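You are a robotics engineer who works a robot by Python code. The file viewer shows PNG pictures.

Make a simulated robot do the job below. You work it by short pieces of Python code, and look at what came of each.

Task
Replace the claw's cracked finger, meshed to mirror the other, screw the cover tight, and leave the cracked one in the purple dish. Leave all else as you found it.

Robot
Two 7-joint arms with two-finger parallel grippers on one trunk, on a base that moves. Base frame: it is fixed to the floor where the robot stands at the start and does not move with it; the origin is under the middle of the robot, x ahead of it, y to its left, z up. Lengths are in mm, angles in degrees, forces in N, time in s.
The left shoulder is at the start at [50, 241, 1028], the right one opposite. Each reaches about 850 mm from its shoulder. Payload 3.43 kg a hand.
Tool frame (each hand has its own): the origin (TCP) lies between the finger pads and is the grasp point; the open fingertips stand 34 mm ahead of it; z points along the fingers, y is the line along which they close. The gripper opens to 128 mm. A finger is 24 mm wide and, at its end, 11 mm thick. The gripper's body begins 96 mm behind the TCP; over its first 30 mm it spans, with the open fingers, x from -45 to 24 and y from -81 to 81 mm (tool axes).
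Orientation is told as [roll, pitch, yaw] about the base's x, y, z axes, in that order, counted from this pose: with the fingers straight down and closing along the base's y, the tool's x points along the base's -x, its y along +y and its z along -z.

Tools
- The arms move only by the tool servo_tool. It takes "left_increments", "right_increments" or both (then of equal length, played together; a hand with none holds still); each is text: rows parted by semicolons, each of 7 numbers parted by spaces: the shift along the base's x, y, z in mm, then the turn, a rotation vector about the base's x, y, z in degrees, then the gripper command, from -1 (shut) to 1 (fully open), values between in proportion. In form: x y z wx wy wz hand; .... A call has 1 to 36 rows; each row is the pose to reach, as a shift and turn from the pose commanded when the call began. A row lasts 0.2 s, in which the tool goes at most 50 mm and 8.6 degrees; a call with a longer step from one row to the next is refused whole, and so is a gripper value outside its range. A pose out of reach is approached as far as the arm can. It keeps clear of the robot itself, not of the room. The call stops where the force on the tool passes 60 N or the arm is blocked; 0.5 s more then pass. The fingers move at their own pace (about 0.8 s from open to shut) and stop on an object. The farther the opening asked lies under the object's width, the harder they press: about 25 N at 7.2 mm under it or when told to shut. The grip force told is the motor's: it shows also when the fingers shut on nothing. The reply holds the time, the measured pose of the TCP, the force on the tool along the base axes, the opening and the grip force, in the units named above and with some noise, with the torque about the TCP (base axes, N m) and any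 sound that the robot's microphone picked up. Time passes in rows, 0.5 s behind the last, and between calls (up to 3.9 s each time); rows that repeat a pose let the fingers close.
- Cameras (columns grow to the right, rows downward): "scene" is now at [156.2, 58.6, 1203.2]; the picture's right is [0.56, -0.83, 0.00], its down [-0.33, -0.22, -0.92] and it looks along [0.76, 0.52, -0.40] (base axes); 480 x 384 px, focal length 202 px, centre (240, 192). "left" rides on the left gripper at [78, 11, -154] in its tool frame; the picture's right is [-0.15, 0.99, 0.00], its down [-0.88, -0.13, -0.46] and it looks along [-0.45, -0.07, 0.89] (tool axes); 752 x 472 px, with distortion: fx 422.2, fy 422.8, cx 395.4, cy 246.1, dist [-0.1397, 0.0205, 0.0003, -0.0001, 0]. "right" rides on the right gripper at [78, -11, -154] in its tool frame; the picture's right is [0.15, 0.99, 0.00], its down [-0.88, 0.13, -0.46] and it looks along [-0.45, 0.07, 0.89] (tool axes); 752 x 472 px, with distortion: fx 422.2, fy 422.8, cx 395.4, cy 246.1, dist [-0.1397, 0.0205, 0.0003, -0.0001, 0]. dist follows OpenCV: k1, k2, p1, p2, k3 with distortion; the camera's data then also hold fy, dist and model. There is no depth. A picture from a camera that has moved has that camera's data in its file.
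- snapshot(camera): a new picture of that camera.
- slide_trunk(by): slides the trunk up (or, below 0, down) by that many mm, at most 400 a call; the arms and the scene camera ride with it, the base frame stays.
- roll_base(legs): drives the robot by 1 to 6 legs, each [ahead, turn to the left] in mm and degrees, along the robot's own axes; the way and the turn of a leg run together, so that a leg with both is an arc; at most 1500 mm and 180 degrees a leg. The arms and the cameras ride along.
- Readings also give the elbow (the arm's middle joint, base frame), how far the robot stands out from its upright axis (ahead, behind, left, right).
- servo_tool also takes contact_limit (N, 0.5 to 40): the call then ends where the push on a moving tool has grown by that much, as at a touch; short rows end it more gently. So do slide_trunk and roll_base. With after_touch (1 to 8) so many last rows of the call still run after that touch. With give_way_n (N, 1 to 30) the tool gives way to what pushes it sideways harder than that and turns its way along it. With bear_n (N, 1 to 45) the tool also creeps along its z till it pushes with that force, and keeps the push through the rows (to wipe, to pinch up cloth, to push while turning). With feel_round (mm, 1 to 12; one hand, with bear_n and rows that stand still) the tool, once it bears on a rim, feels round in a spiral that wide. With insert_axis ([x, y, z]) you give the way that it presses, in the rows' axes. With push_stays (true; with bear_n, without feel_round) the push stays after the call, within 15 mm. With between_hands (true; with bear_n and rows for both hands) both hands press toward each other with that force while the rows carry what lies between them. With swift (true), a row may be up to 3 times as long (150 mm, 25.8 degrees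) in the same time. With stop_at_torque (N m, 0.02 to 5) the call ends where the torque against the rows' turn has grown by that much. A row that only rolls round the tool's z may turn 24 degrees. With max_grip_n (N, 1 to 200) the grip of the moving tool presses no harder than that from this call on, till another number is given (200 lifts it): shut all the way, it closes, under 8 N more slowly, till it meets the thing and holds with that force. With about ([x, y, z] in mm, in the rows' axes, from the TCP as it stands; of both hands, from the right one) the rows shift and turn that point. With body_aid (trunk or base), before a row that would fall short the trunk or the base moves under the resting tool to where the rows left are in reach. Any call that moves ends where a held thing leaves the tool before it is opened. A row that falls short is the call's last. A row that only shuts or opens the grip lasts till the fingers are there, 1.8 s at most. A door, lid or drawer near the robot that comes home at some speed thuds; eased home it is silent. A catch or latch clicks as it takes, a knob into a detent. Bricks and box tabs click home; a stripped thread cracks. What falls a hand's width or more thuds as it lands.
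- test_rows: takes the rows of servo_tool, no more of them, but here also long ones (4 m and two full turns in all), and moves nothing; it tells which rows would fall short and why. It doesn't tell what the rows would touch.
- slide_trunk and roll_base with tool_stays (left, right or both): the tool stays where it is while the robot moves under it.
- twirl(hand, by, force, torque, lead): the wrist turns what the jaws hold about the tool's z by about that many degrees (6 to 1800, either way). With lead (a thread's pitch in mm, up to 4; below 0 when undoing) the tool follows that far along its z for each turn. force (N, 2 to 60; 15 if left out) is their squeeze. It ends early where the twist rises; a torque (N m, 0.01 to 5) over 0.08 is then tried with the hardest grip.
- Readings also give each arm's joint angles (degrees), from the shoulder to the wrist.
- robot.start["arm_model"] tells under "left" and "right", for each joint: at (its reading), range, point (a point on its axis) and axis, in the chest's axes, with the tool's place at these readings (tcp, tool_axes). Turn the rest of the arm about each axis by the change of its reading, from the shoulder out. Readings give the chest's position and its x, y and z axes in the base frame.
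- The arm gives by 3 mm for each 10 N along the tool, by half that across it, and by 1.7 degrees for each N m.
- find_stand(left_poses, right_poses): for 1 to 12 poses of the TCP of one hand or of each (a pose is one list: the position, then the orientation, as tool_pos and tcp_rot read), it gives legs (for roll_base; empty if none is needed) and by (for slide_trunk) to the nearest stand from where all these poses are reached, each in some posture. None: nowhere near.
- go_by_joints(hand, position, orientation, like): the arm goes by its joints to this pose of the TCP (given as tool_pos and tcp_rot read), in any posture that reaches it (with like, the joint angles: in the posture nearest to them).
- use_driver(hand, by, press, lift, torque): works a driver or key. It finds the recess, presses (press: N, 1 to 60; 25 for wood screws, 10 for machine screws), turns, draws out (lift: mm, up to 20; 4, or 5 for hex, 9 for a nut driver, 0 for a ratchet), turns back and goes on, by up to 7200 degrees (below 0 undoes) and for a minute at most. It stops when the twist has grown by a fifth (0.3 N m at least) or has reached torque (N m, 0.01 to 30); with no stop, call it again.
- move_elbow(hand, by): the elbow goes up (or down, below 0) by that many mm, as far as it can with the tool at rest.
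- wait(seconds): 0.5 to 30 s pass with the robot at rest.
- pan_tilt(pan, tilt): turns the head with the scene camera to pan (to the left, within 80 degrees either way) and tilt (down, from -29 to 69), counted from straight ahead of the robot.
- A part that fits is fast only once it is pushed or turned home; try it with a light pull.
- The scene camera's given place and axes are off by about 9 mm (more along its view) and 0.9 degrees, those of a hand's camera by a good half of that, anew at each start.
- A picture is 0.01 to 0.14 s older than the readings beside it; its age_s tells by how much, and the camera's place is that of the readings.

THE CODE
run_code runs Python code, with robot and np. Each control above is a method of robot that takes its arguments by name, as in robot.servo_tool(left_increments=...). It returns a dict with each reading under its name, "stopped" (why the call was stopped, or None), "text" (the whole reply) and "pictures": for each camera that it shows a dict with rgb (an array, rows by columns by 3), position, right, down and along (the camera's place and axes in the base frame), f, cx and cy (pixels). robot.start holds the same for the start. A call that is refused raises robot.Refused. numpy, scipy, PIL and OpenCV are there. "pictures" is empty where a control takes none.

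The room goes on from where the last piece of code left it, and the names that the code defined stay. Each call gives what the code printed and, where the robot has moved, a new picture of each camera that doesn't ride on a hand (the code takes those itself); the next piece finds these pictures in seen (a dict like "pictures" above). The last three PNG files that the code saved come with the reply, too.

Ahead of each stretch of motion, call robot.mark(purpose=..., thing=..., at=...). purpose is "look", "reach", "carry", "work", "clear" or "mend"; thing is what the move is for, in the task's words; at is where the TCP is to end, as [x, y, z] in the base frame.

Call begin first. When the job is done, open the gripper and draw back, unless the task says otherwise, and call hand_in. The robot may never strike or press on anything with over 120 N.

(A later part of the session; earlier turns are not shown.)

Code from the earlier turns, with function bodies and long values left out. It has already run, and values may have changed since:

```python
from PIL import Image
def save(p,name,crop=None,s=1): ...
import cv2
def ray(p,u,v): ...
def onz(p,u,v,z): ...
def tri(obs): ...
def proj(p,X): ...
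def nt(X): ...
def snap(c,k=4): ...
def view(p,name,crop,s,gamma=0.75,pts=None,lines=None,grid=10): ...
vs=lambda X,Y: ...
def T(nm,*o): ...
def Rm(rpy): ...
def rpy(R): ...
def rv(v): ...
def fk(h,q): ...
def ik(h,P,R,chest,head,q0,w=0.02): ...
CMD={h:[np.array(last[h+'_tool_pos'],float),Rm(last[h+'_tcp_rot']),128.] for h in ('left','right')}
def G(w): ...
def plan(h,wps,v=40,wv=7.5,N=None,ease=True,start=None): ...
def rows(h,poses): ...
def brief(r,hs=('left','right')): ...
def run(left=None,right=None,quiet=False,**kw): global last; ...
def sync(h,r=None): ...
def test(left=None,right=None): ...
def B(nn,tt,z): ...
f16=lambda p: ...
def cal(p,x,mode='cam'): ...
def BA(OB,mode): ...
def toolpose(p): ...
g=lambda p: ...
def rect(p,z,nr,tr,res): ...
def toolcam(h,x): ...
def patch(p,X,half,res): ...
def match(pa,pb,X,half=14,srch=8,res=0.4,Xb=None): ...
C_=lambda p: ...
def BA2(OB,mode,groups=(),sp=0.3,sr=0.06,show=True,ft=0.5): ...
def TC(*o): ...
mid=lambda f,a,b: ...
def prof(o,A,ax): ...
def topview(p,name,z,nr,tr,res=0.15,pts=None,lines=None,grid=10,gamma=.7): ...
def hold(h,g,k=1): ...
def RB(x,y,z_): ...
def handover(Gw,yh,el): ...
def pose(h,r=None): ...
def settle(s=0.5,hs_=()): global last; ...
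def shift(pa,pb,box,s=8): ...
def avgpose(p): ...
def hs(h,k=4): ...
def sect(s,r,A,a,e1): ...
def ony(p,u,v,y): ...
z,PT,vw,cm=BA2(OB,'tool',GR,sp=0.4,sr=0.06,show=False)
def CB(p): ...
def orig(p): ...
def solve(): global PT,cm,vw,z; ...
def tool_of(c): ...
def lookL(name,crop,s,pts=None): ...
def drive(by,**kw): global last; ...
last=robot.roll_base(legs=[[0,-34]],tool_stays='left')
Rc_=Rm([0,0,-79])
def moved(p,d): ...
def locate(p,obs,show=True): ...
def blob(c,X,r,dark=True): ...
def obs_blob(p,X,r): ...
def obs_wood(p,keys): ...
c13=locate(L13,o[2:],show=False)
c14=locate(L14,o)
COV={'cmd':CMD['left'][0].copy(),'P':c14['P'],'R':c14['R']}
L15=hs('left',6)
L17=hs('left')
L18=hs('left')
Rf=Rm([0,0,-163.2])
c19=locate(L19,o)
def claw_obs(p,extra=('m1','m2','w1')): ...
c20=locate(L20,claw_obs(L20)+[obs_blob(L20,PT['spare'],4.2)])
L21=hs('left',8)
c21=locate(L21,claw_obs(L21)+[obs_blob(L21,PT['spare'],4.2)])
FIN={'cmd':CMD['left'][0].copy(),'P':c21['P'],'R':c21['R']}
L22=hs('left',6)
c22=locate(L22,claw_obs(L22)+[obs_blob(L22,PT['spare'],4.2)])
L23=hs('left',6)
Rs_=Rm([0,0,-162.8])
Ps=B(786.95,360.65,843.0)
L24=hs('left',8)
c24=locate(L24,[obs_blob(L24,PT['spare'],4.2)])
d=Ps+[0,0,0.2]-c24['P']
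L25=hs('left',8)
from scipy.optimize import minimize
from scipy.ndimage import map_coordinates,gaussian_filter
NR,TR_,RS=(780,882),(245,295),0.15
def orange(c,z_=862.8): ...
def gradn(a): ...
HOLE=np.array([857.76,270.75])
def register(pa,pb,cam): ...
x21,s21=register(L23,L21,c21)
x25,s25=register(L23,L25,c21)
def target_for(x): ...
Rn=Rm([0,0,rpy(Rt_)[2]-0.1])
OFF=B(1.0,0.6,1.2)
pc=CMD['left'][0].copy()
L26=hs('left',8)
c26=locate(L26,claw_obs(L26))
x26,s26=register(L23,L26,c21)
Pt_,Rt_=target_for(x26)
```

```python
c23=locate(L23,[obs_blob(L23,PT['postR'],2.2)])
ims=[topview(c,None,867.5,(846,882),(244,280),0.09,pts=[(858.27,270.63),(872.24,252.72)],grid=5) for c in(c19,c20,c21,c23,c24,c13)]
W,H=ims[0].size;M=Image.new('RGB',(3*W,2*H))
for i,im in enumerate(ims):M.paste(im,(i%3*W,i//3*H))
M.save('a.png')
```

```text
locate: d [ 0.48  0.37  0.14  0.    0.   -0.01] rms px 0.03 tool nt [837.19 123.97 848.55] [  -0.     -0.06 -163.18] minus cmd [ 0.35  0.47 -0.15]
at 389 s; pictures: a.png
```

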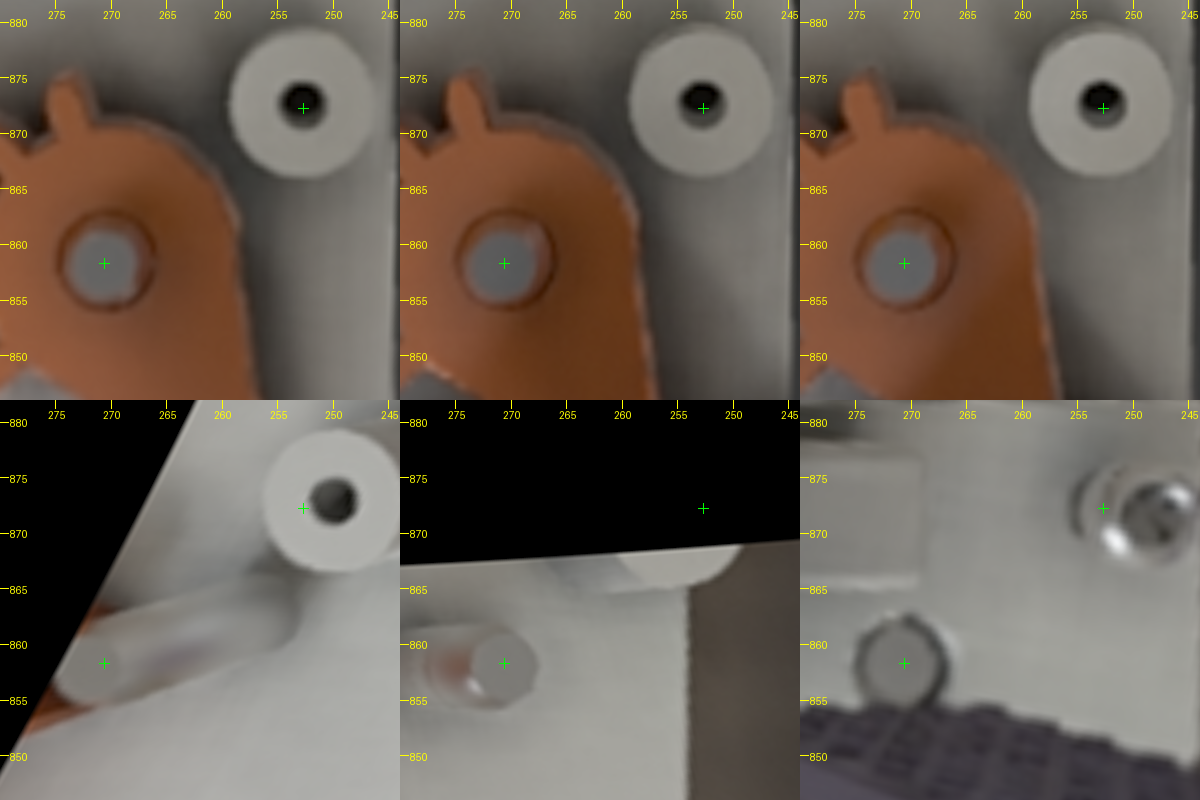

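```python
ADJ=B(0.3,-0.2,0)
Rn=rv([0,0,0.3])@Rn
d=Pt_+ADJ+[0,0,16.5]-c26['P'];pc=CMD['left'][0].copy()
run([(pc+d*.6,Rn,0),(pc+d,Rn,0)],quiet=True)
L27=hs('left',8);c27=locate(L27,claw_obs(L27))
print('need',nt(Pt_+ADJ-c27['P']),rpy(Rt_)-rpy(c27['R']),last['left_ft_force'])
view(c27,'b.png',(230,50,470,290),4,grid=20)
```

```text
locate: d [ 0.41  0.33  0.42  0.    0.01 -0.06] rms px 0.07 tool nt [827.38 261.67 905.41] [   0.09    0.17 -161.16] minus cmd [ 0.68  1.88 -0.9 ]
need [ -0.11  -0.48 -16.52] [-0.1  -0.1  -0.18] [0.1, 0.3, -0.5]
at 390 s; pictures: scene, b.png
```

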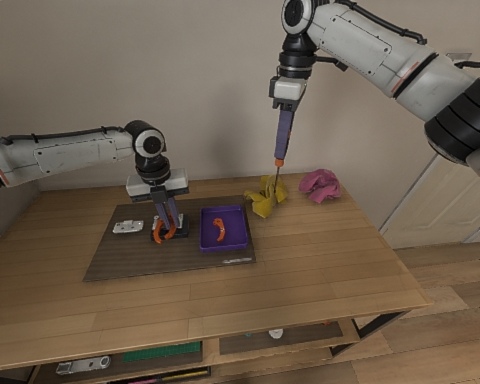

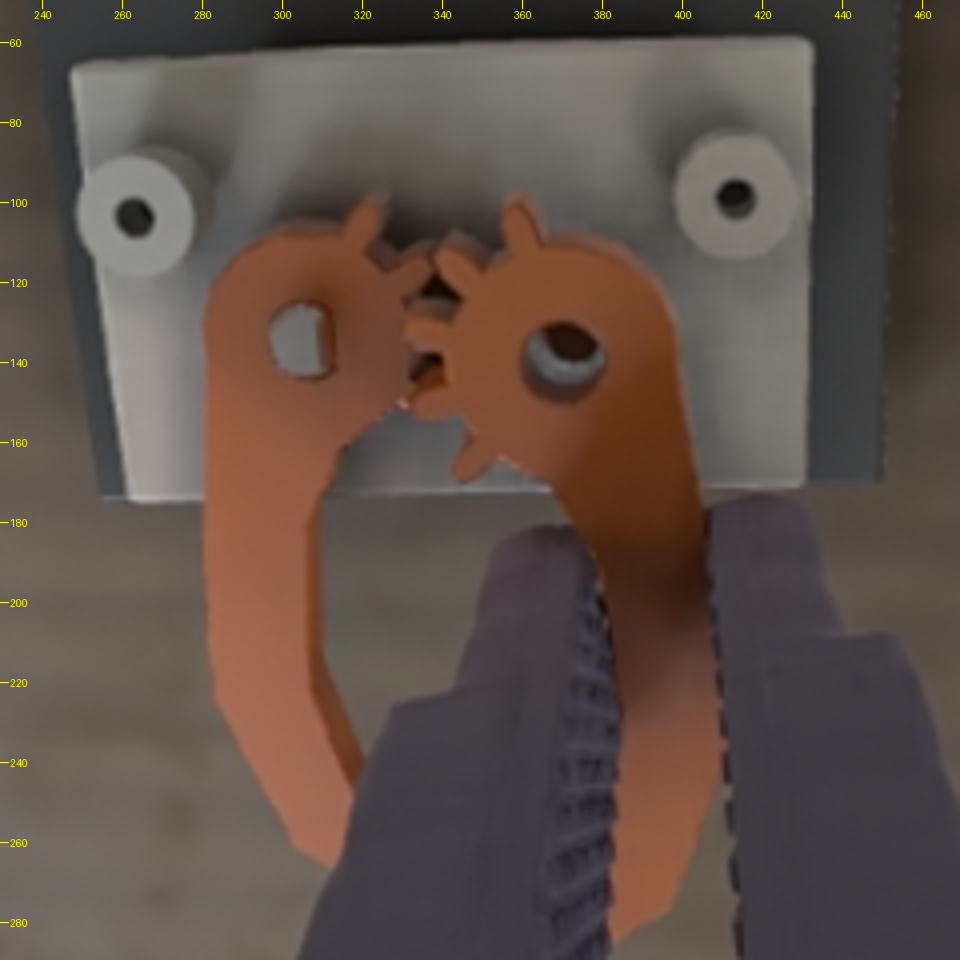

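```python
pc=CMD['left'][0]+B(-0.1,-0.5,0)
run([(pc-[0,0,dz],Rn,0) for dz in (0.7,1.7,2.7,3.7,4.7,5.7,6.7,7.7,8.7,10,11.5,13,14.3,15.3,16.1,16.8,17.5,18.2)],contact_limit=3);CMD['left'][1]=Rn
L28=hs('left',8);c28=locate(L28,claw_obs(L28));print(register(L23,L28,c21))
print('need',nt(Pt_+ADJ-c28['P']))
view(c28,'b.png',(230,50,470,290),4,grid=20)
```

```text
t 391.2 stopped: stopped in row 5 (left hand): the force on the tool changed by as much as was asked; the commanded pose now lies on the row's line, as far along as the tool got
  left [761.7, 412.7, 903.6] [0.1, 0.3, -161.1] F [-0.2, 0.8, 1.3] T [0.03, -0.04, -0.02] w 12.2 gf 25.0 
    q [92.8, 22.9, -102.7, 76.1, 95.2, -79.1, -120.4] elbow [524.5, 589.6, 1193.5]
   left joints allow a turn about the tool's z of : [50.0, -290.0]
   stops so far : 1
   stopped in row 5 (left hand) : the force on the tool changed by as much as was asked; the commanded pose now lies on the row's line, as far along as the tool got
locate: d [ 0.41  1.09  0.48  0.    0.02 -0.08] rms px 0.09 tool nt [826.61 259.95 903.71] [   0.11    0.24 -161.15] minus cmd [0.15 0.17 0.11]
(array([-1.25, -1.41, -2.04]), np.float64(0.5867018103599548))
need [  0.66   1.25 -14.83]
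at 391 s; pictures: scene, b.png
```

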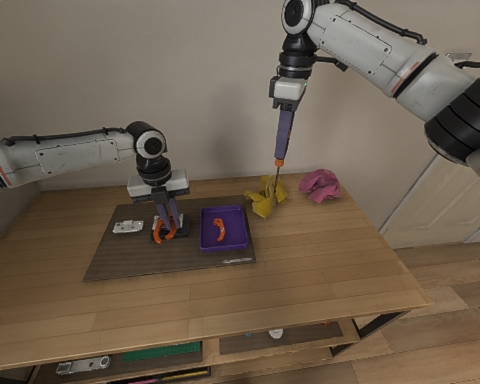

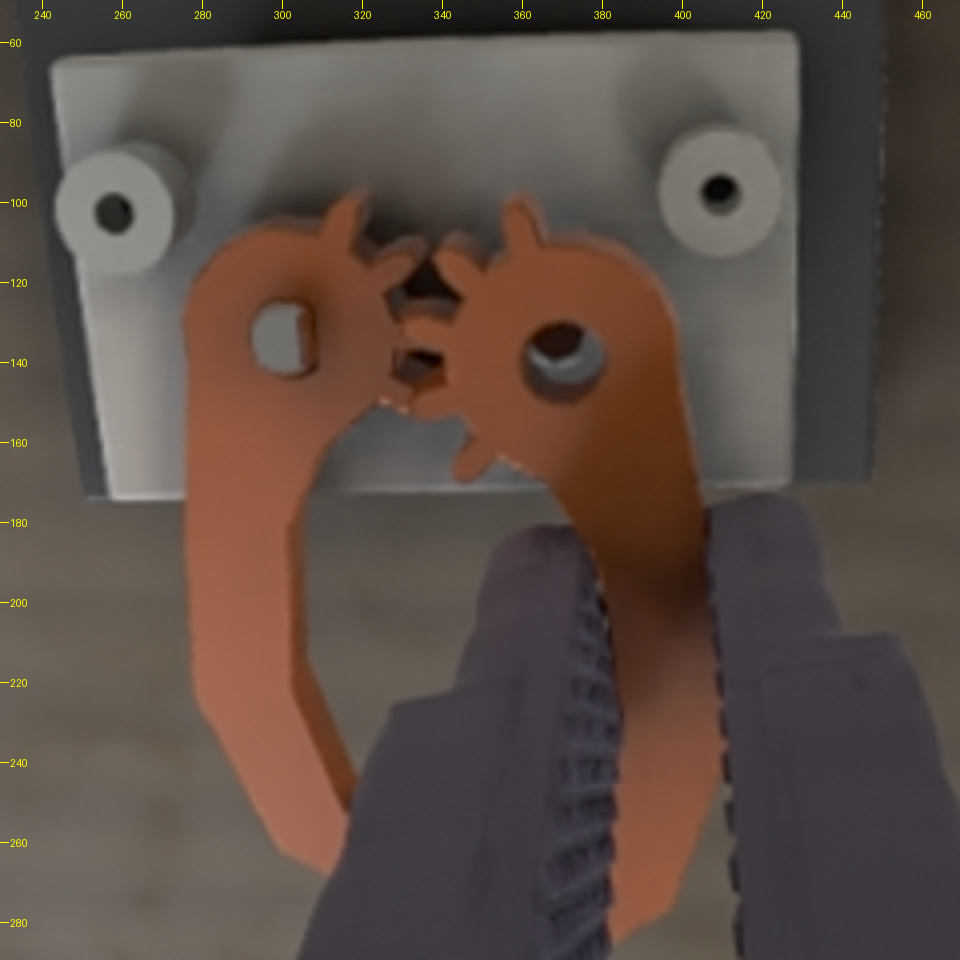

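```python
pc=CMD['left'][0].copy()
run([(pc+B(0.3,0.6,0.2),Rn,0),(pc+B(0.55,1.1,0),Rn,0),(pc+B(0.55,1.1,-0.6),Rn,0)])
L29=hs('left',8);c29=locate(L29,claw_obs(L29))
print('need',nt(Pt_+ADJ-c29['P']))
view(c29,'b.png',(280,80,420,190),6,grid=20)
```

```text
t 392.1 stopped: None
  left [762.5, 414.2, 904.8] [0.1, 0.2, -161.2] F [-0.8, -0.7, 0.2] T [0.0, 0.02, 0.01] w 12.2 gf 24.5 
    q [92.7, 23.0, -102.7, 75.8, 95.2, -79.1, -120.7] elbow [524.5, 589.6, 1193.5]
   left joints allow a turn about the tool's z of : [50.0, -290.0]
   stops so far : 1
locate: d [ 1.03 -0.61 -0.39 -0.02  0.01 -0.05] rms px 0.06 tool nt [827.65 260.51 903.73] [   0.06    0.18 -161.21] minus cmd [ 0.64 -0.37  0.73]
need [ -0.38   0.68 -14.85]
at 392 s; pictures: scene, b.png
```

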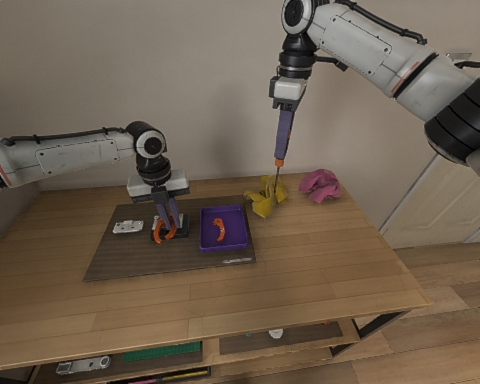

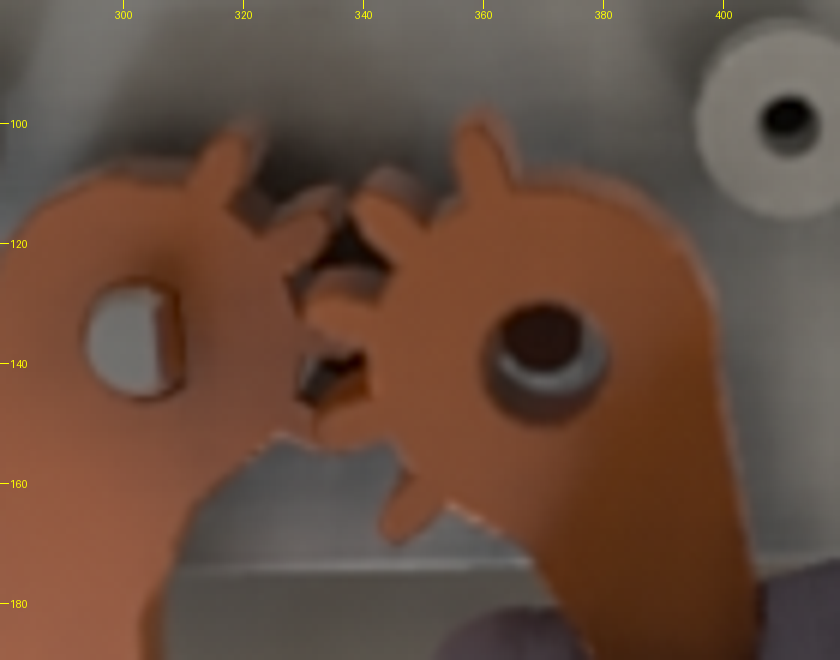

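```python
pc=CMD['left'][0]+B(-0.3,0.5,0)
run([(pc-[0,0,dz],Rn,0) for dz in (0.2,0.8,1.5,2.3,3.2,4.2,5.2,6.2,7.2,8.5,10,11.5,12.7,13.6,14.3,15,15.7,16.4)],contact_limit=4);CMD['left'][1]=Rn
L30=hs('left',8);c30=locate(L30,claw_obs(L30));print(register(L23,L30,c21))
print('need',nt(Pt_+ADJ-c30['P']))
view(c30,'b.png',(230,50,470,290),4,grid=20)
```

```text
t 396.1 stopped: stopped in row 18 (left hand): the force on the tool changed by as much as was asked; the commanded pose now lies on the row's line, as far along as the tool got
  left [762.8, 414.4, 890.1] [0.0, 0.0, -161.2] F [-0.1, 0.1, -0.4] T [0.01, 0.01, 0.01] w 12.2 gf 24.5 
    q [91.1, 22.6, -102.8, 75.0, 94.4, -78.2, -121.1] elbow [524.2, 588.7, 1186.5]
   left joints allow a turn about the tool's z of : [50.0, -290.0]
   stops so far : 1
   stopped in row 18 (left hand) : the force on the tool changed by as much as was asked; the commanded pose now lies on the row's line, as far along as the tool got
locate: d [ 0.27  0.16  0.01 -0.02  0.01 -0.02] rms px 0.04 tool nt [827.55 261.03 889.88] [   0.02   -0.07 -161.22] minus cmd [-0.3  -0.21 -0.22]
(array([-1.49, -1.56, -2.32]), np.float64(0.5496598482131958))
need [-0.28  0.16 -1.  ]
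at 396 s; pictures: scene, b.png
```

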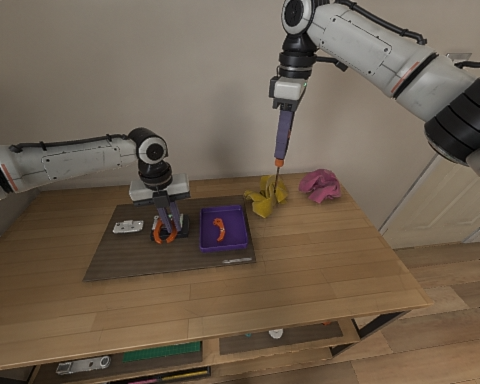

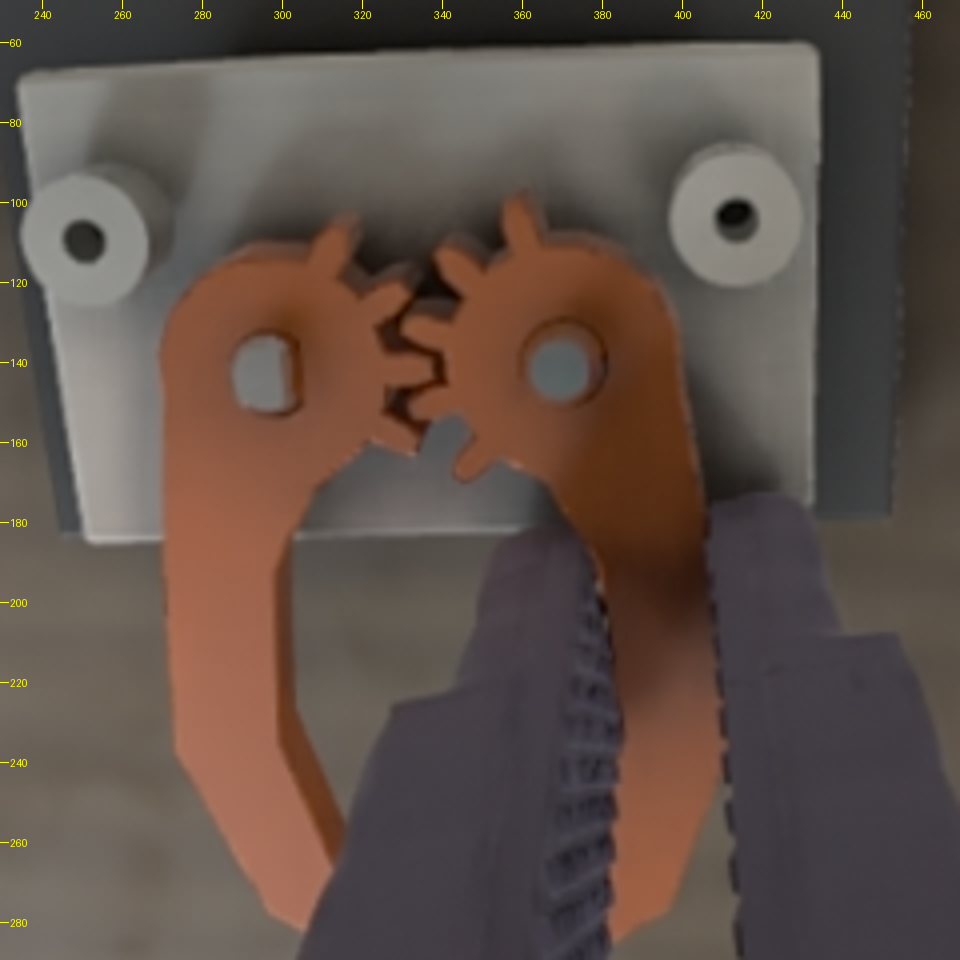

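```python
pc=CMD['left'][0].copy()
robot.mark(purpose="clear",thing="new finger",at=(pc+[0,0,38]).round(0).tolist())
run([(pc,Rn,17),(pc,Rn,23),(pc,Rn,26),(pc+[0,0,4],Rn,26),(pc+[0,0,16],Rn,26),(pc+[0,0,38],Rn,26)],quiet=True)
L31=hs('left',8);c31=locate(L31,claw_obs(L31))
ims=[topview(c,None,862.8,(775,895),(240,330),0.13) for c in(c19,c31)]
W,H=ims[0].size;M=Image.new('RGB',(2*W,H))
for i,im in enumerate(ims):M.paste(im,(i*W,0))
M.save('a.png');save(L31,'l.png',s=1.6)
```

```text
locate: d [ 0.72  1.23  0.24  0.02 -0.01  0.01] rms px 0.05 tool nt [827.3  261.68 927.86] [   0.07   -0.1  -161.18] minus cmd [-0.55  0.44 -0.24]
at 399 s; pictures: scene, a.png, l.png
```

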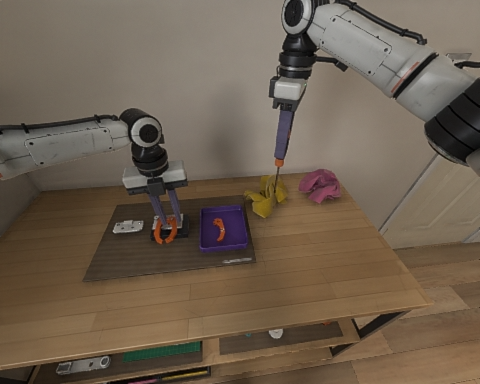

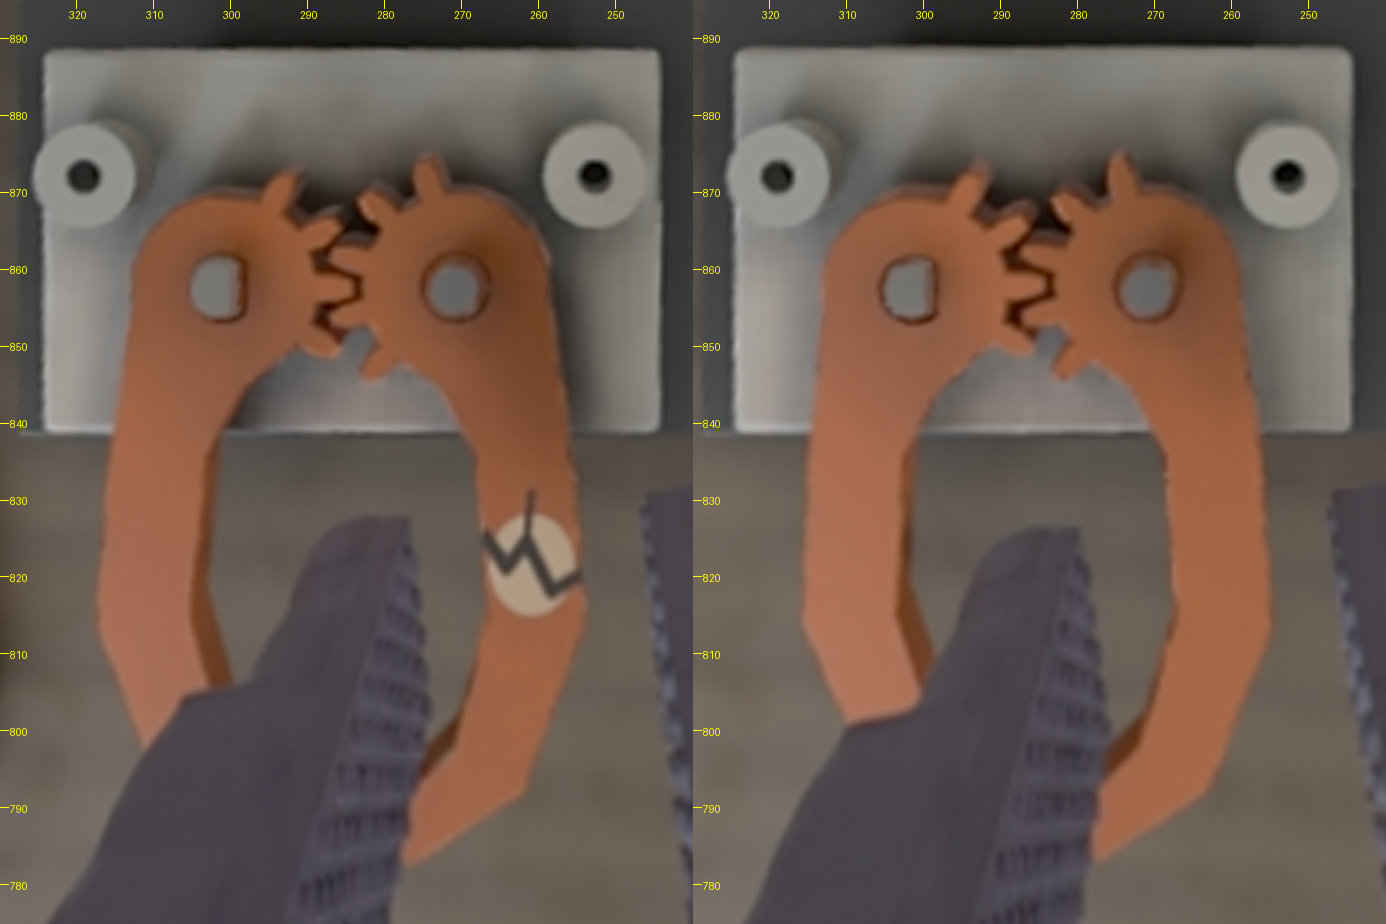

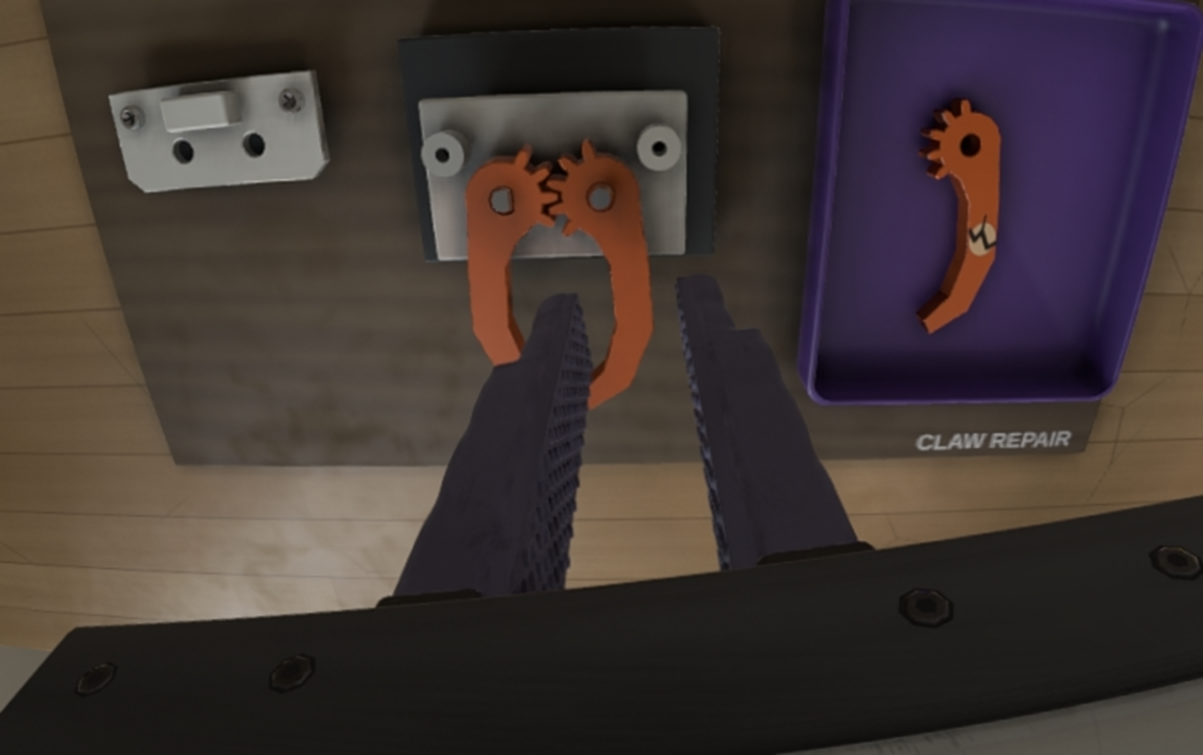

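```python
robot.mark(purpose="reach",thing="cover",at=COV['rest'].round(0).tolist())
run(plan('left',[(B(868,365,928),Rm([0,0,-103]),26),(COV['rest']+B(-1,-4,42),Rm([0,0,-81]),26),(COV['rest']+B(0.5,0,22),Rc_,26)],v=30),quiet=True)
L32=hs('left',8);c32=C_(L32)
c18=locate(L18,obs_wood(L18,['w1','w2','w4','w6','m3']))
hs_=[blob(c32,B(875.4,tt,823.3),4.4) for tt in(431,401)];print([(nt(Y),r_) for Y,r_ in hs_],nt(L32['tp']))
Ym=(hs_[0][0]+hs_[1][0])/2
d=np.r_[(Ym+B(14.2,-0.9,0)-L32['tp'])[:2],858.5-L32['tp'][2]];print(nt(d))
view(c32,'a.png',(210,50,470,310),4,grid=20)
```

```text
Traceback (most recent call last):
  File "code71", line 5, in <module>
    c18=locate(L18,obs_wood(L18,['w1','w2','w4','w6','m3']))
  File "code52", line 8, in locate
    s=least_squares(lambda d:np.r_[(proj(moved(p,d),Xs)-uv).ravel()/0.3,d[:3]/0.7,d[3:]/0.08],np.zeros(6),loss='soft_l1',f_scale=2)
  File "code52", line 8, in <lambda>
    s=least_squares(lambda d:np.r_[(proj(moved(p,d),Xs)-uv).ravel()/0.3,d[:3]/0.7,d[3:]/0.08],np.zeros(6),loss='soft_l1',f_scale=2)
                                    ~~~~^^^^^^^^^^^^^^^
  File "code2", line 21, in proj
    X=np.atleast_2d(np.array(X,float))-p['position']
      ~~~~~~~~~~~~~~~~~~~~~~~~~~~~~~~~^~~~~~~~~~~~~~
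ValueError: operands could not be broadcast together with shapes (1,0) (3,)
at 402 s; pictures: scene
```

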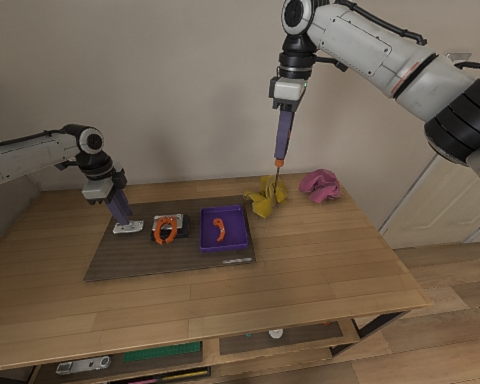

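```python
hs_=[blob(c32,B(875.4,tt,823.3),4.4) for tt in(431,401)];print([(nt(Y),r_) for Y,r_ in hs_],nt(L32['tp']))
h14=blob(c14,PT['pinL'],4.4);print('at pick',nt(h14[0]),h14[1],nt(h14[0]-c14['P']))
Ym=(hs_[0][0]+hs_[1][0])/2
d=np.r_[(Ym+B(14.2,-0.9,0)-L32['tp'])[:2],858.5-L32['tp'][2]];print(nt(d))
view(c32,'a.png',(210,50,470,310),4,grid=20)
```

```text
[(array([875.85, 430.42, 823.3 ]), np.float64(4.4319189312929135)), (array([876.08, 400.37, 823.3 ]), np.float64(4.3678854429037814))] [889.74 413.57 882.37]
at pick [857.78 301.14 868.85] 4.500477782826258 [-14.07  16.43 -35.1 ]
[  0.42   0.92 -23.87]
at 402 s; pictures: a.png
```

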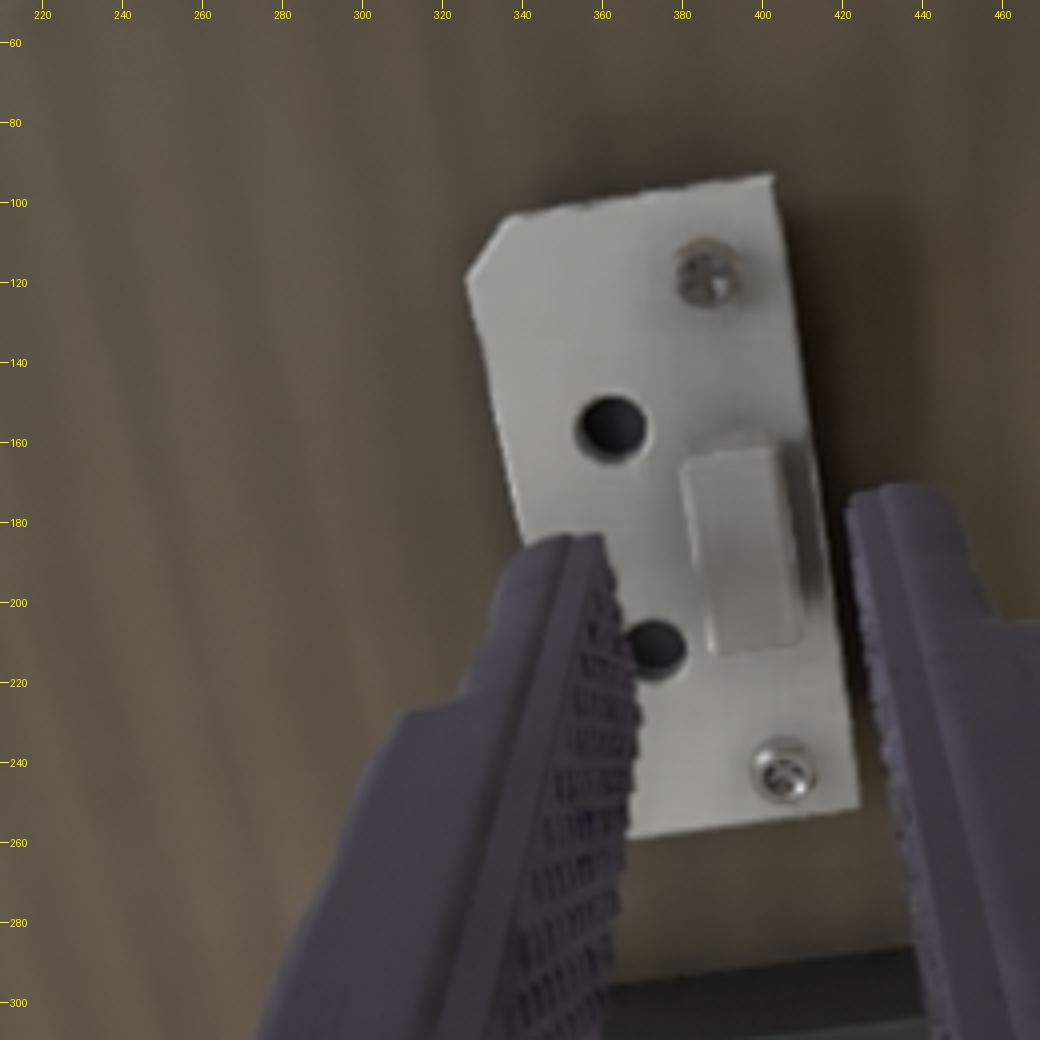

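```python
run(plan('left',[(CMD['left'][0]+d+[0,0,0.5],None,20)],v=8),quiet=True)
run(hold('left',0),max_grip_n=20)
L33=hs('left',6);print(shift(L17,L33,(345,155,374,186)),shift(L17,L33,(312,105,345,140)),shift(L17,L33,(386,270,408,286)))
assert 10.5<last['left_grip_width']<12.5
robot.mark(purpose="carry",thing="cover, onto the claw",at=COV['P'].round(0).tolist())
pc=CMD['left'][0].copy()
run(plan('left',[(pc+[0,0,20],None,0),(pc+B(-1,-8,55),None,0),(pc+B(-9,-60,76),None,0),(COV['P']+B(1,8,28),None,0),(COV['P']+B(0.3,0,13),None,0)],v=18),quiet=True)
L34=hs('left',8)
# landmarks as seen at the first pick
LM={'pFL':onz(c14,306,114,852.5),'pBL':onz(c14,415,95.5,852.5),'dFL':onz(c14,296,84,825),'ftip':onz(c14,218,204,862.8),'fknee':onz(c14,224,172,862.8)}
for k in LM:print(k,nt(LM[k]))
def cover_obs(p):
    out=obs_wood(p,['w1','w2','w3'])
    for k,X_ in LM.items():
        Y,sc=match(c14,C_(p),X_,half=4 if k[0]=='p' else 7,srch=4,res=0.2)
        if sc>.8:out.append((X_,*proj(C_(p),Y)[0],sc))
    return out
o=cover_obs(L34);c34=locate(L34,o);print([np.round(np.r_[proj(c34,x[0])[0]-x[1:3],x[3]],2) for x in o])
view(c34,'a.png',(200,50,470,310),4,grid=20,pts=list(LM.values()))
```

```text
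t 404.6 stopped: None
  left [795.5, 578.7, 858.1] [0.0, 0.1, -78.8] F [-1.3, 0.1, 3.2] T [0.01, 0.0, 0.02] w 11.3 gf 15.4 
    q [86.4, 29.0, -102.9, 52.9, 96.3, -76.6, -67.2] elbow [506.2, 618.2, 1161.5]
   left_mean force : [-0.19, 0.25, 2.57]
   right_mean force : [0.06, 0.14, -0.76]
   left joints allow a turn about the tool's z of : [100.0, -240.0]
   stops so far : 1
[-0.08  2.09  0.98] [0.1  2.28 0.99] [1.29 2.04 0.98]
pFL [836.8  327.76 852.5 ]
pBL [887.78 327.95 852.5 ]
dFL [828.83 340.14 825.  ]
ftip [785.93 294.84 862.8 ]
fknee [794.18 309.85 862.8 ]
locate: d [ 0.42  0.77  0.89 -0.1  -0.07 -0.09] rms px 1.36 tool nt [871.36 284.9  916.76] [ -0.05   0.06 -78.93] minus cmd [-0.8   0.19 -0.19]
[array([0.21, 0.2 , 0.97]), array([0.18, 0.32, 0.97]), array([0.47, 0.37, 0.99]), array([0.18, 0.37, 1.  ]), array([0.55, 0.14, 0.81]), array([-3.43, -1.15,  0.95]), array([-2.76, -2.02,  0.97])]
at 408 s; pictures: scene, a.png
```

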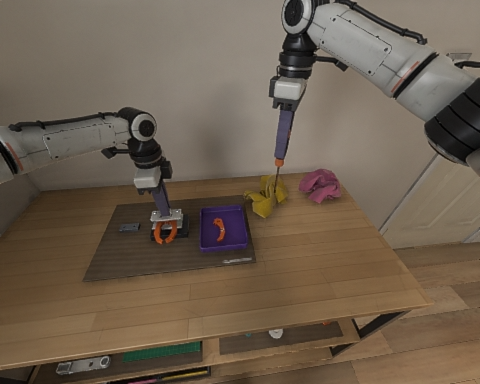

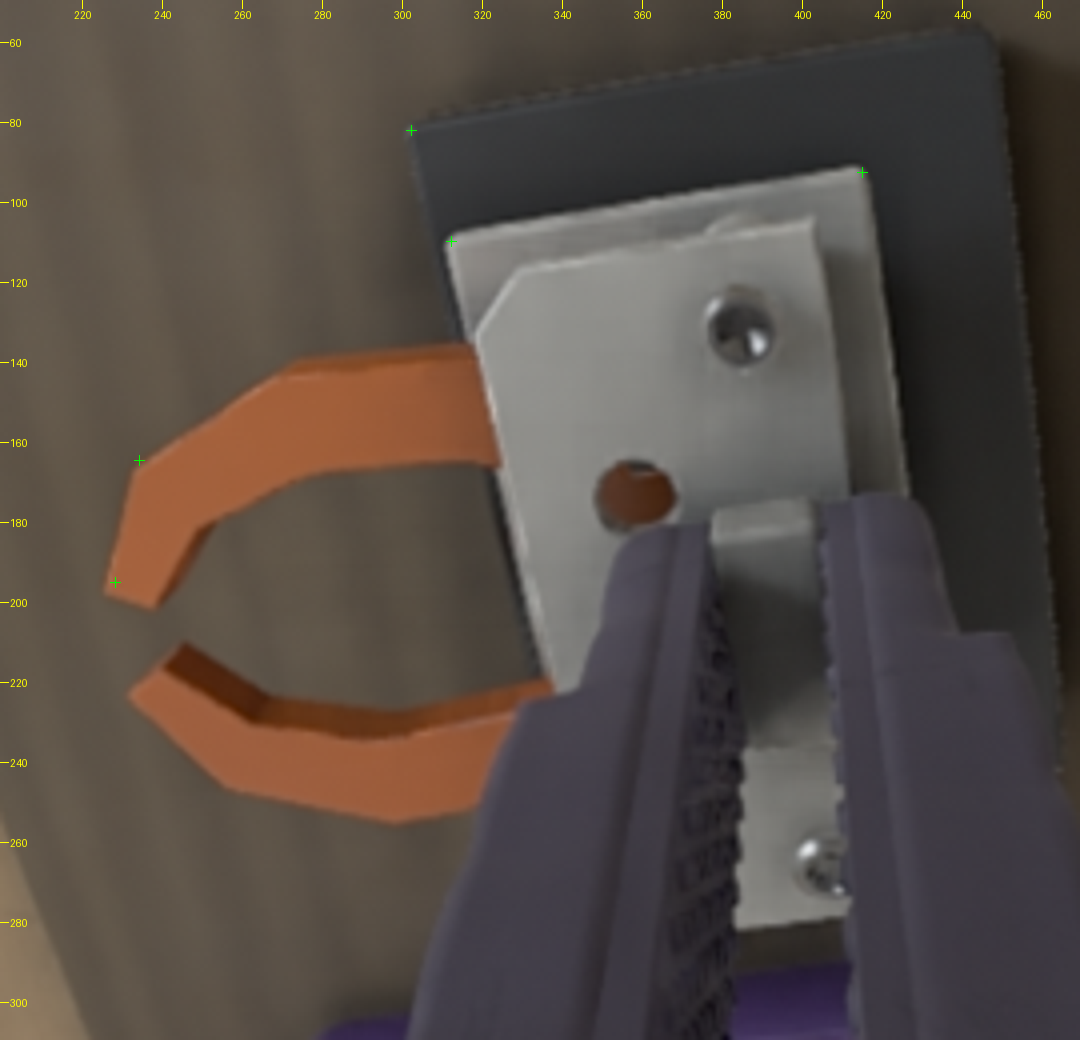

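```python
LMF={k:LM.pop(k) for k in('ftip','fknee')}
o=cover_obs(L34);c34=locate(L34,o);print([np.round(np.r_[proj(c34,x[0])[0]-x[1:3],x[3]],2) for x in o])
def holeL(c,p):
    return blob(dict(c,rgb=p['rgb']),c['P']+B(-14,15.8,-34.2),4.4)
Y,r_=holeL(c34,L33);print(nt(Y),r_,shift(L33,L34,(330,150,374,186)))
HL=c34['R'].T@(Y-c34['P']);print(HL)
GOAL=B(857.95,300.7,868.85)
print('need',nt(GOAL-Y))
v34=lambda X,Y:(c34,X/4+200-.5,Y/4+50-.5)
def fromtop(c,nn,tt,zz=862.8): return (c,*proj(c,B(nn,tt,zz))[0])
print('left knee',[nt(tri([v34(289,376),fromtop(c31,814,315.8)])[0])],'new knee',nt(tri([v34(397,823),fromtop(c31,813.6,254.8)])[0]),'new knee2',nt(tri([v34(227,788),fromtop(c31,791.8,263.2)])[0]))
c15=locate(L15,cover_obs(L15)+[obs_blob(L15,PT['spare'],4.2)])
ims=[topview(c,None,862.8,(775,860),(245,325),0.17) for c in(c14,c15,c34)]
W,H=ims[0].size;M=Image.new('RGB',(3*W,H))
for i,im in enumerate(ims):M.paste(im,(i*W,0))
M.save('a.png')
```

```text
locate: d [ 0.73  0.5   0.53 -0.03  0.04 -0.05] rms px 0.13 tool nt [871.61 284.58 916.41] [ -0.15   0.15 -78.89] minus cmd [-0.54 -0.13 -0.54]
[array([-0.1 ,  0.04,  0.97]), array([-0.11,  0.09,  0.97]), array([0.05, 0.  , 0.99]), array([-0.1 ,  0.05,  1.  ]), array([ 0.28, -0.17,  0.81])]
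[857.41 300.1  882.21] 4.525377429922538 [ 0.07 -0.16  0.99]
[ 15.46 -14.08  34.28]
need [  0.54   0.6  -13.36]
left knee [array([814.55, 316.17, 861.51])] new knee [813.7  254.81 862.48] new knee2 [791.5  263.22 861.76]
locate: d [-0.3  -0.12 -0.31  0.02  0.   -0.  ] rms px 0.09 tool nt [872.2  284.9  928.48] [ -0.02  -0.1  -79.  ] minus cmd [ 0.21 -0.5  -1.82]
at 408 s; pictures: a.png
```

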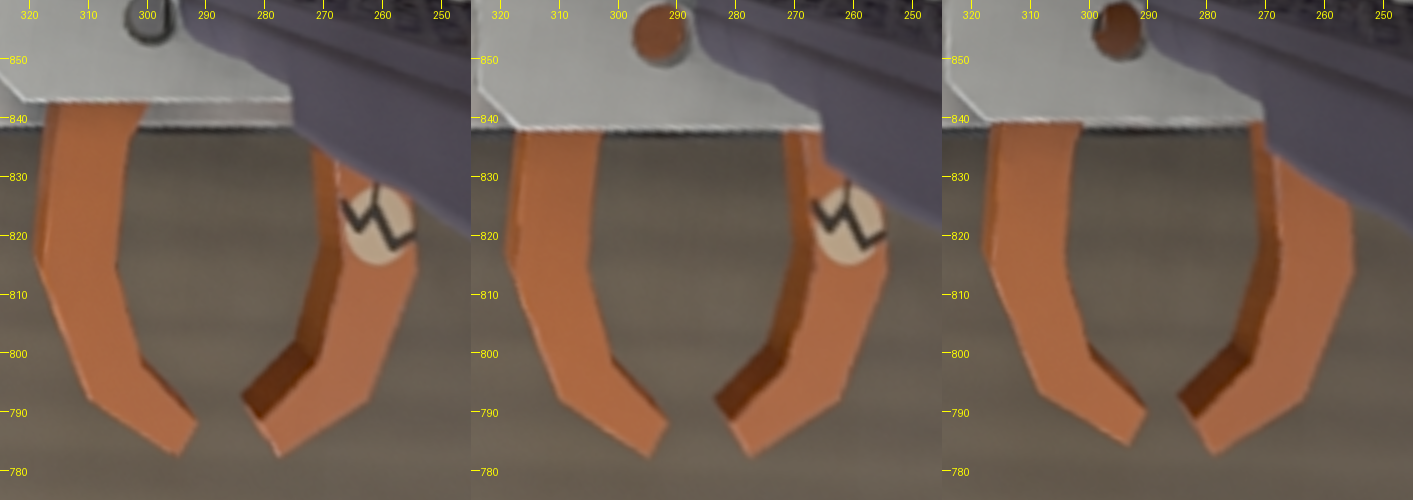

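```python
cs_=[c13,c14,c15,c23,c24,c34]
ims=[topview(c,None,862.8,(775,845),(270,325),0.14) for c in cs_]
W,H=ims[0].size;M=Image.new('RGB',(3*W,2*H))
for i,im in enumerate(ims):M.paste(im,(i%3*W,i//3*H))
M.save('a.png');print([nt(c['position']).round(0) for c in cs_])
cs_=[c19,c21,c22,c26,c29,c30,c31,c24]
ims=[topview(c,None,862.8,(800,880),(278,326),0.14) for c in cs_]
W,H=ims[0].size;M=Image.new('RGB',(4*W,2*H))
for i,im in enumerate(ims):M.paste(im,(i%4*W,i//4*H))
M.save('b.png');print([nt(c['position']).round(0) for c in cs_])
```

```text
[array([ 882.,  355., 1075.]), array([ 883.,  353., 1051.]), array([ 883.,  354., 1076.]), array([907., 120., 996.]), array([ 855.,  357., 1015.]), array([ 883.,  353., 1064.])]
[array([ 893.,  256., 1063.]), array([ 895.,  257., 1036.]), array([ 894.,  258., 1067.]), array([ 898.,  262., 1057.]), array([ 897.,  259., 1051.]), array([ 897.,  260., 1037.]), array([ 897.,  261., 1075.]), array([ 855.,  357., 1015.])]
at 408 s; pictures: a.png, b.png
```

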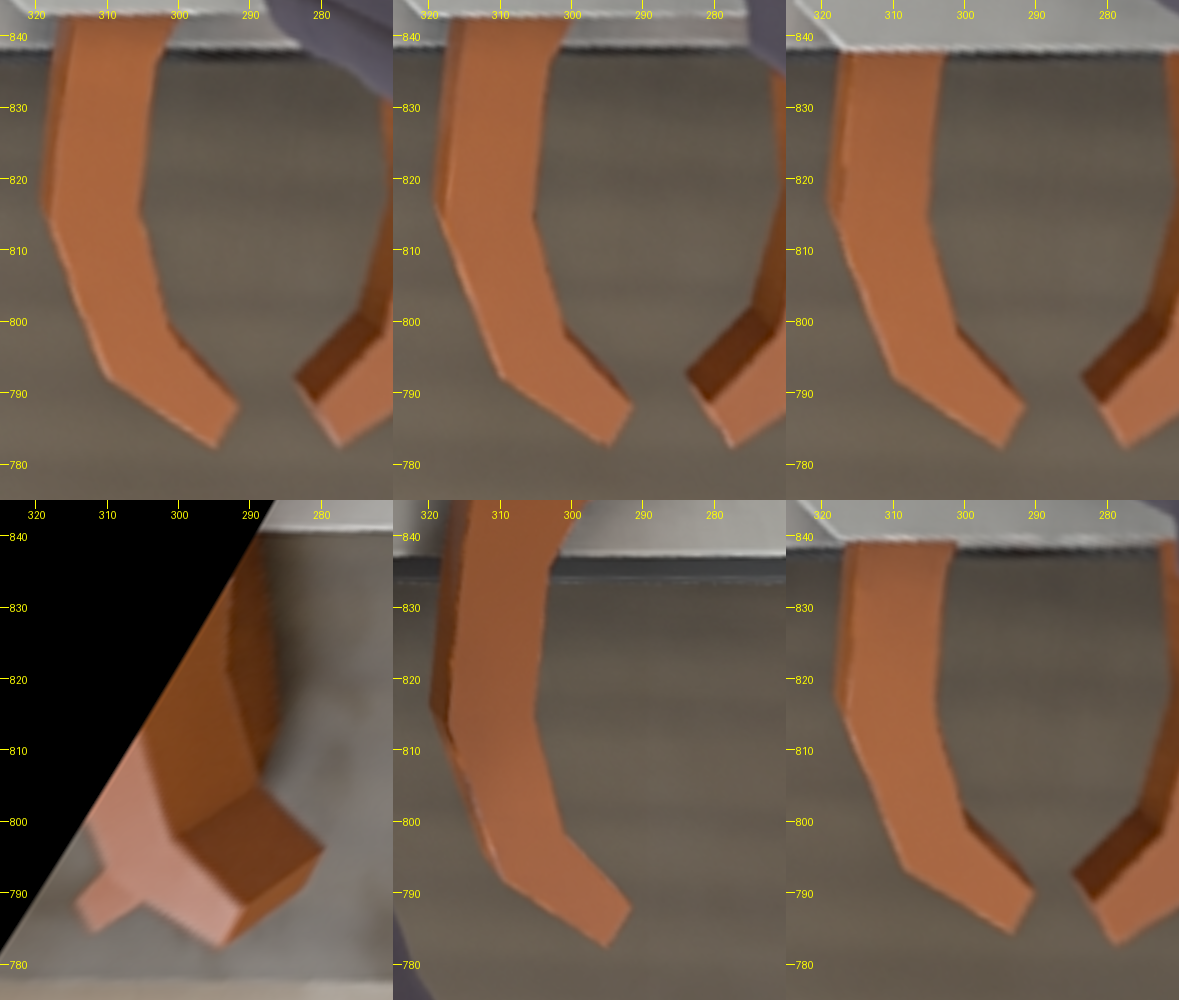

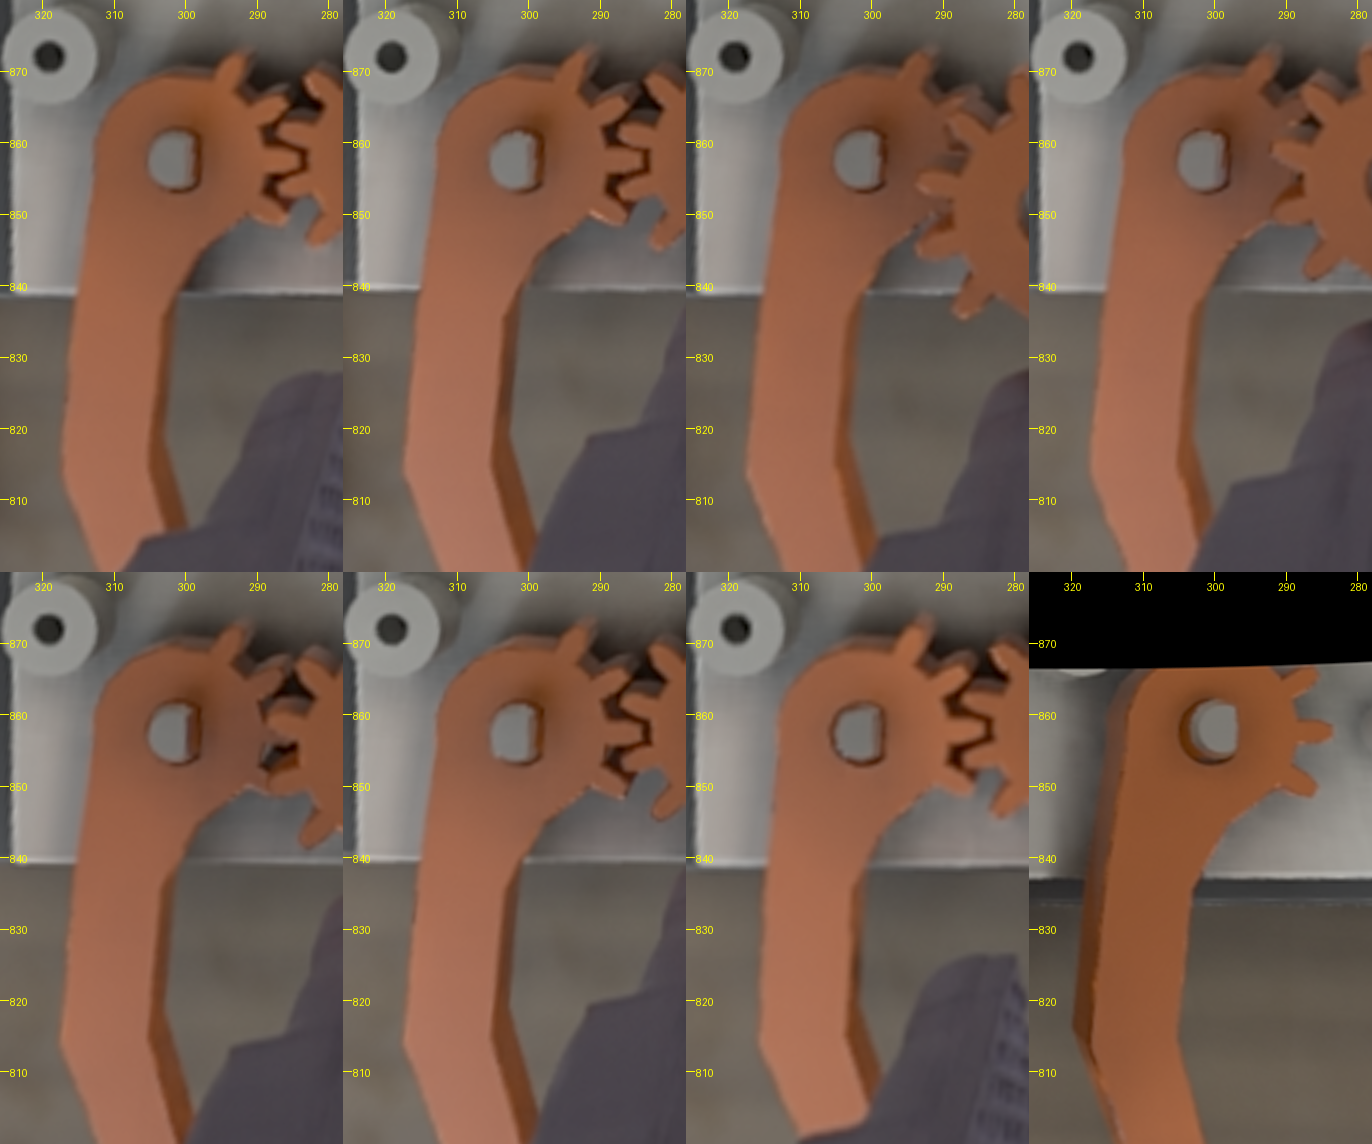

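```python
pc=CMD['left'][0].copy();d=B(0.54,0.6,-7.4)
run([(pc+d*.4,Rc_,0),(pc+d*.8,Rc_,0),(pc+d,Rc_,0)],quiet=True)
L35=hs('left',8);c35=locate(L35,cover_obs(L35))
print('need',nt(GOAL-(c35['P']+c35['R']@HL)),last['left_ft_force'])
zc=(c35['P']+c35['R']@HL)[2]
topview(c35,'a.png',zc+3.6,(850,885),(240,330),0.08,pts=[nt(PT['scrL']),nt(PT['scrR'])],grid=5)
```

```text
locate: d [-0.37  0.07  0.38 -0.01  0.04 -0.05] rms px 0.09 tool nt [871.93 285.46 909.81] [ -0.09   0.07 -78.87] minus cmd [-0.77  0.15  0.26]
need [ 0.19 -0.23 -6.73] [0.2, 0.5, -0.3]
at 409 s; pictures: scene, a.png
```

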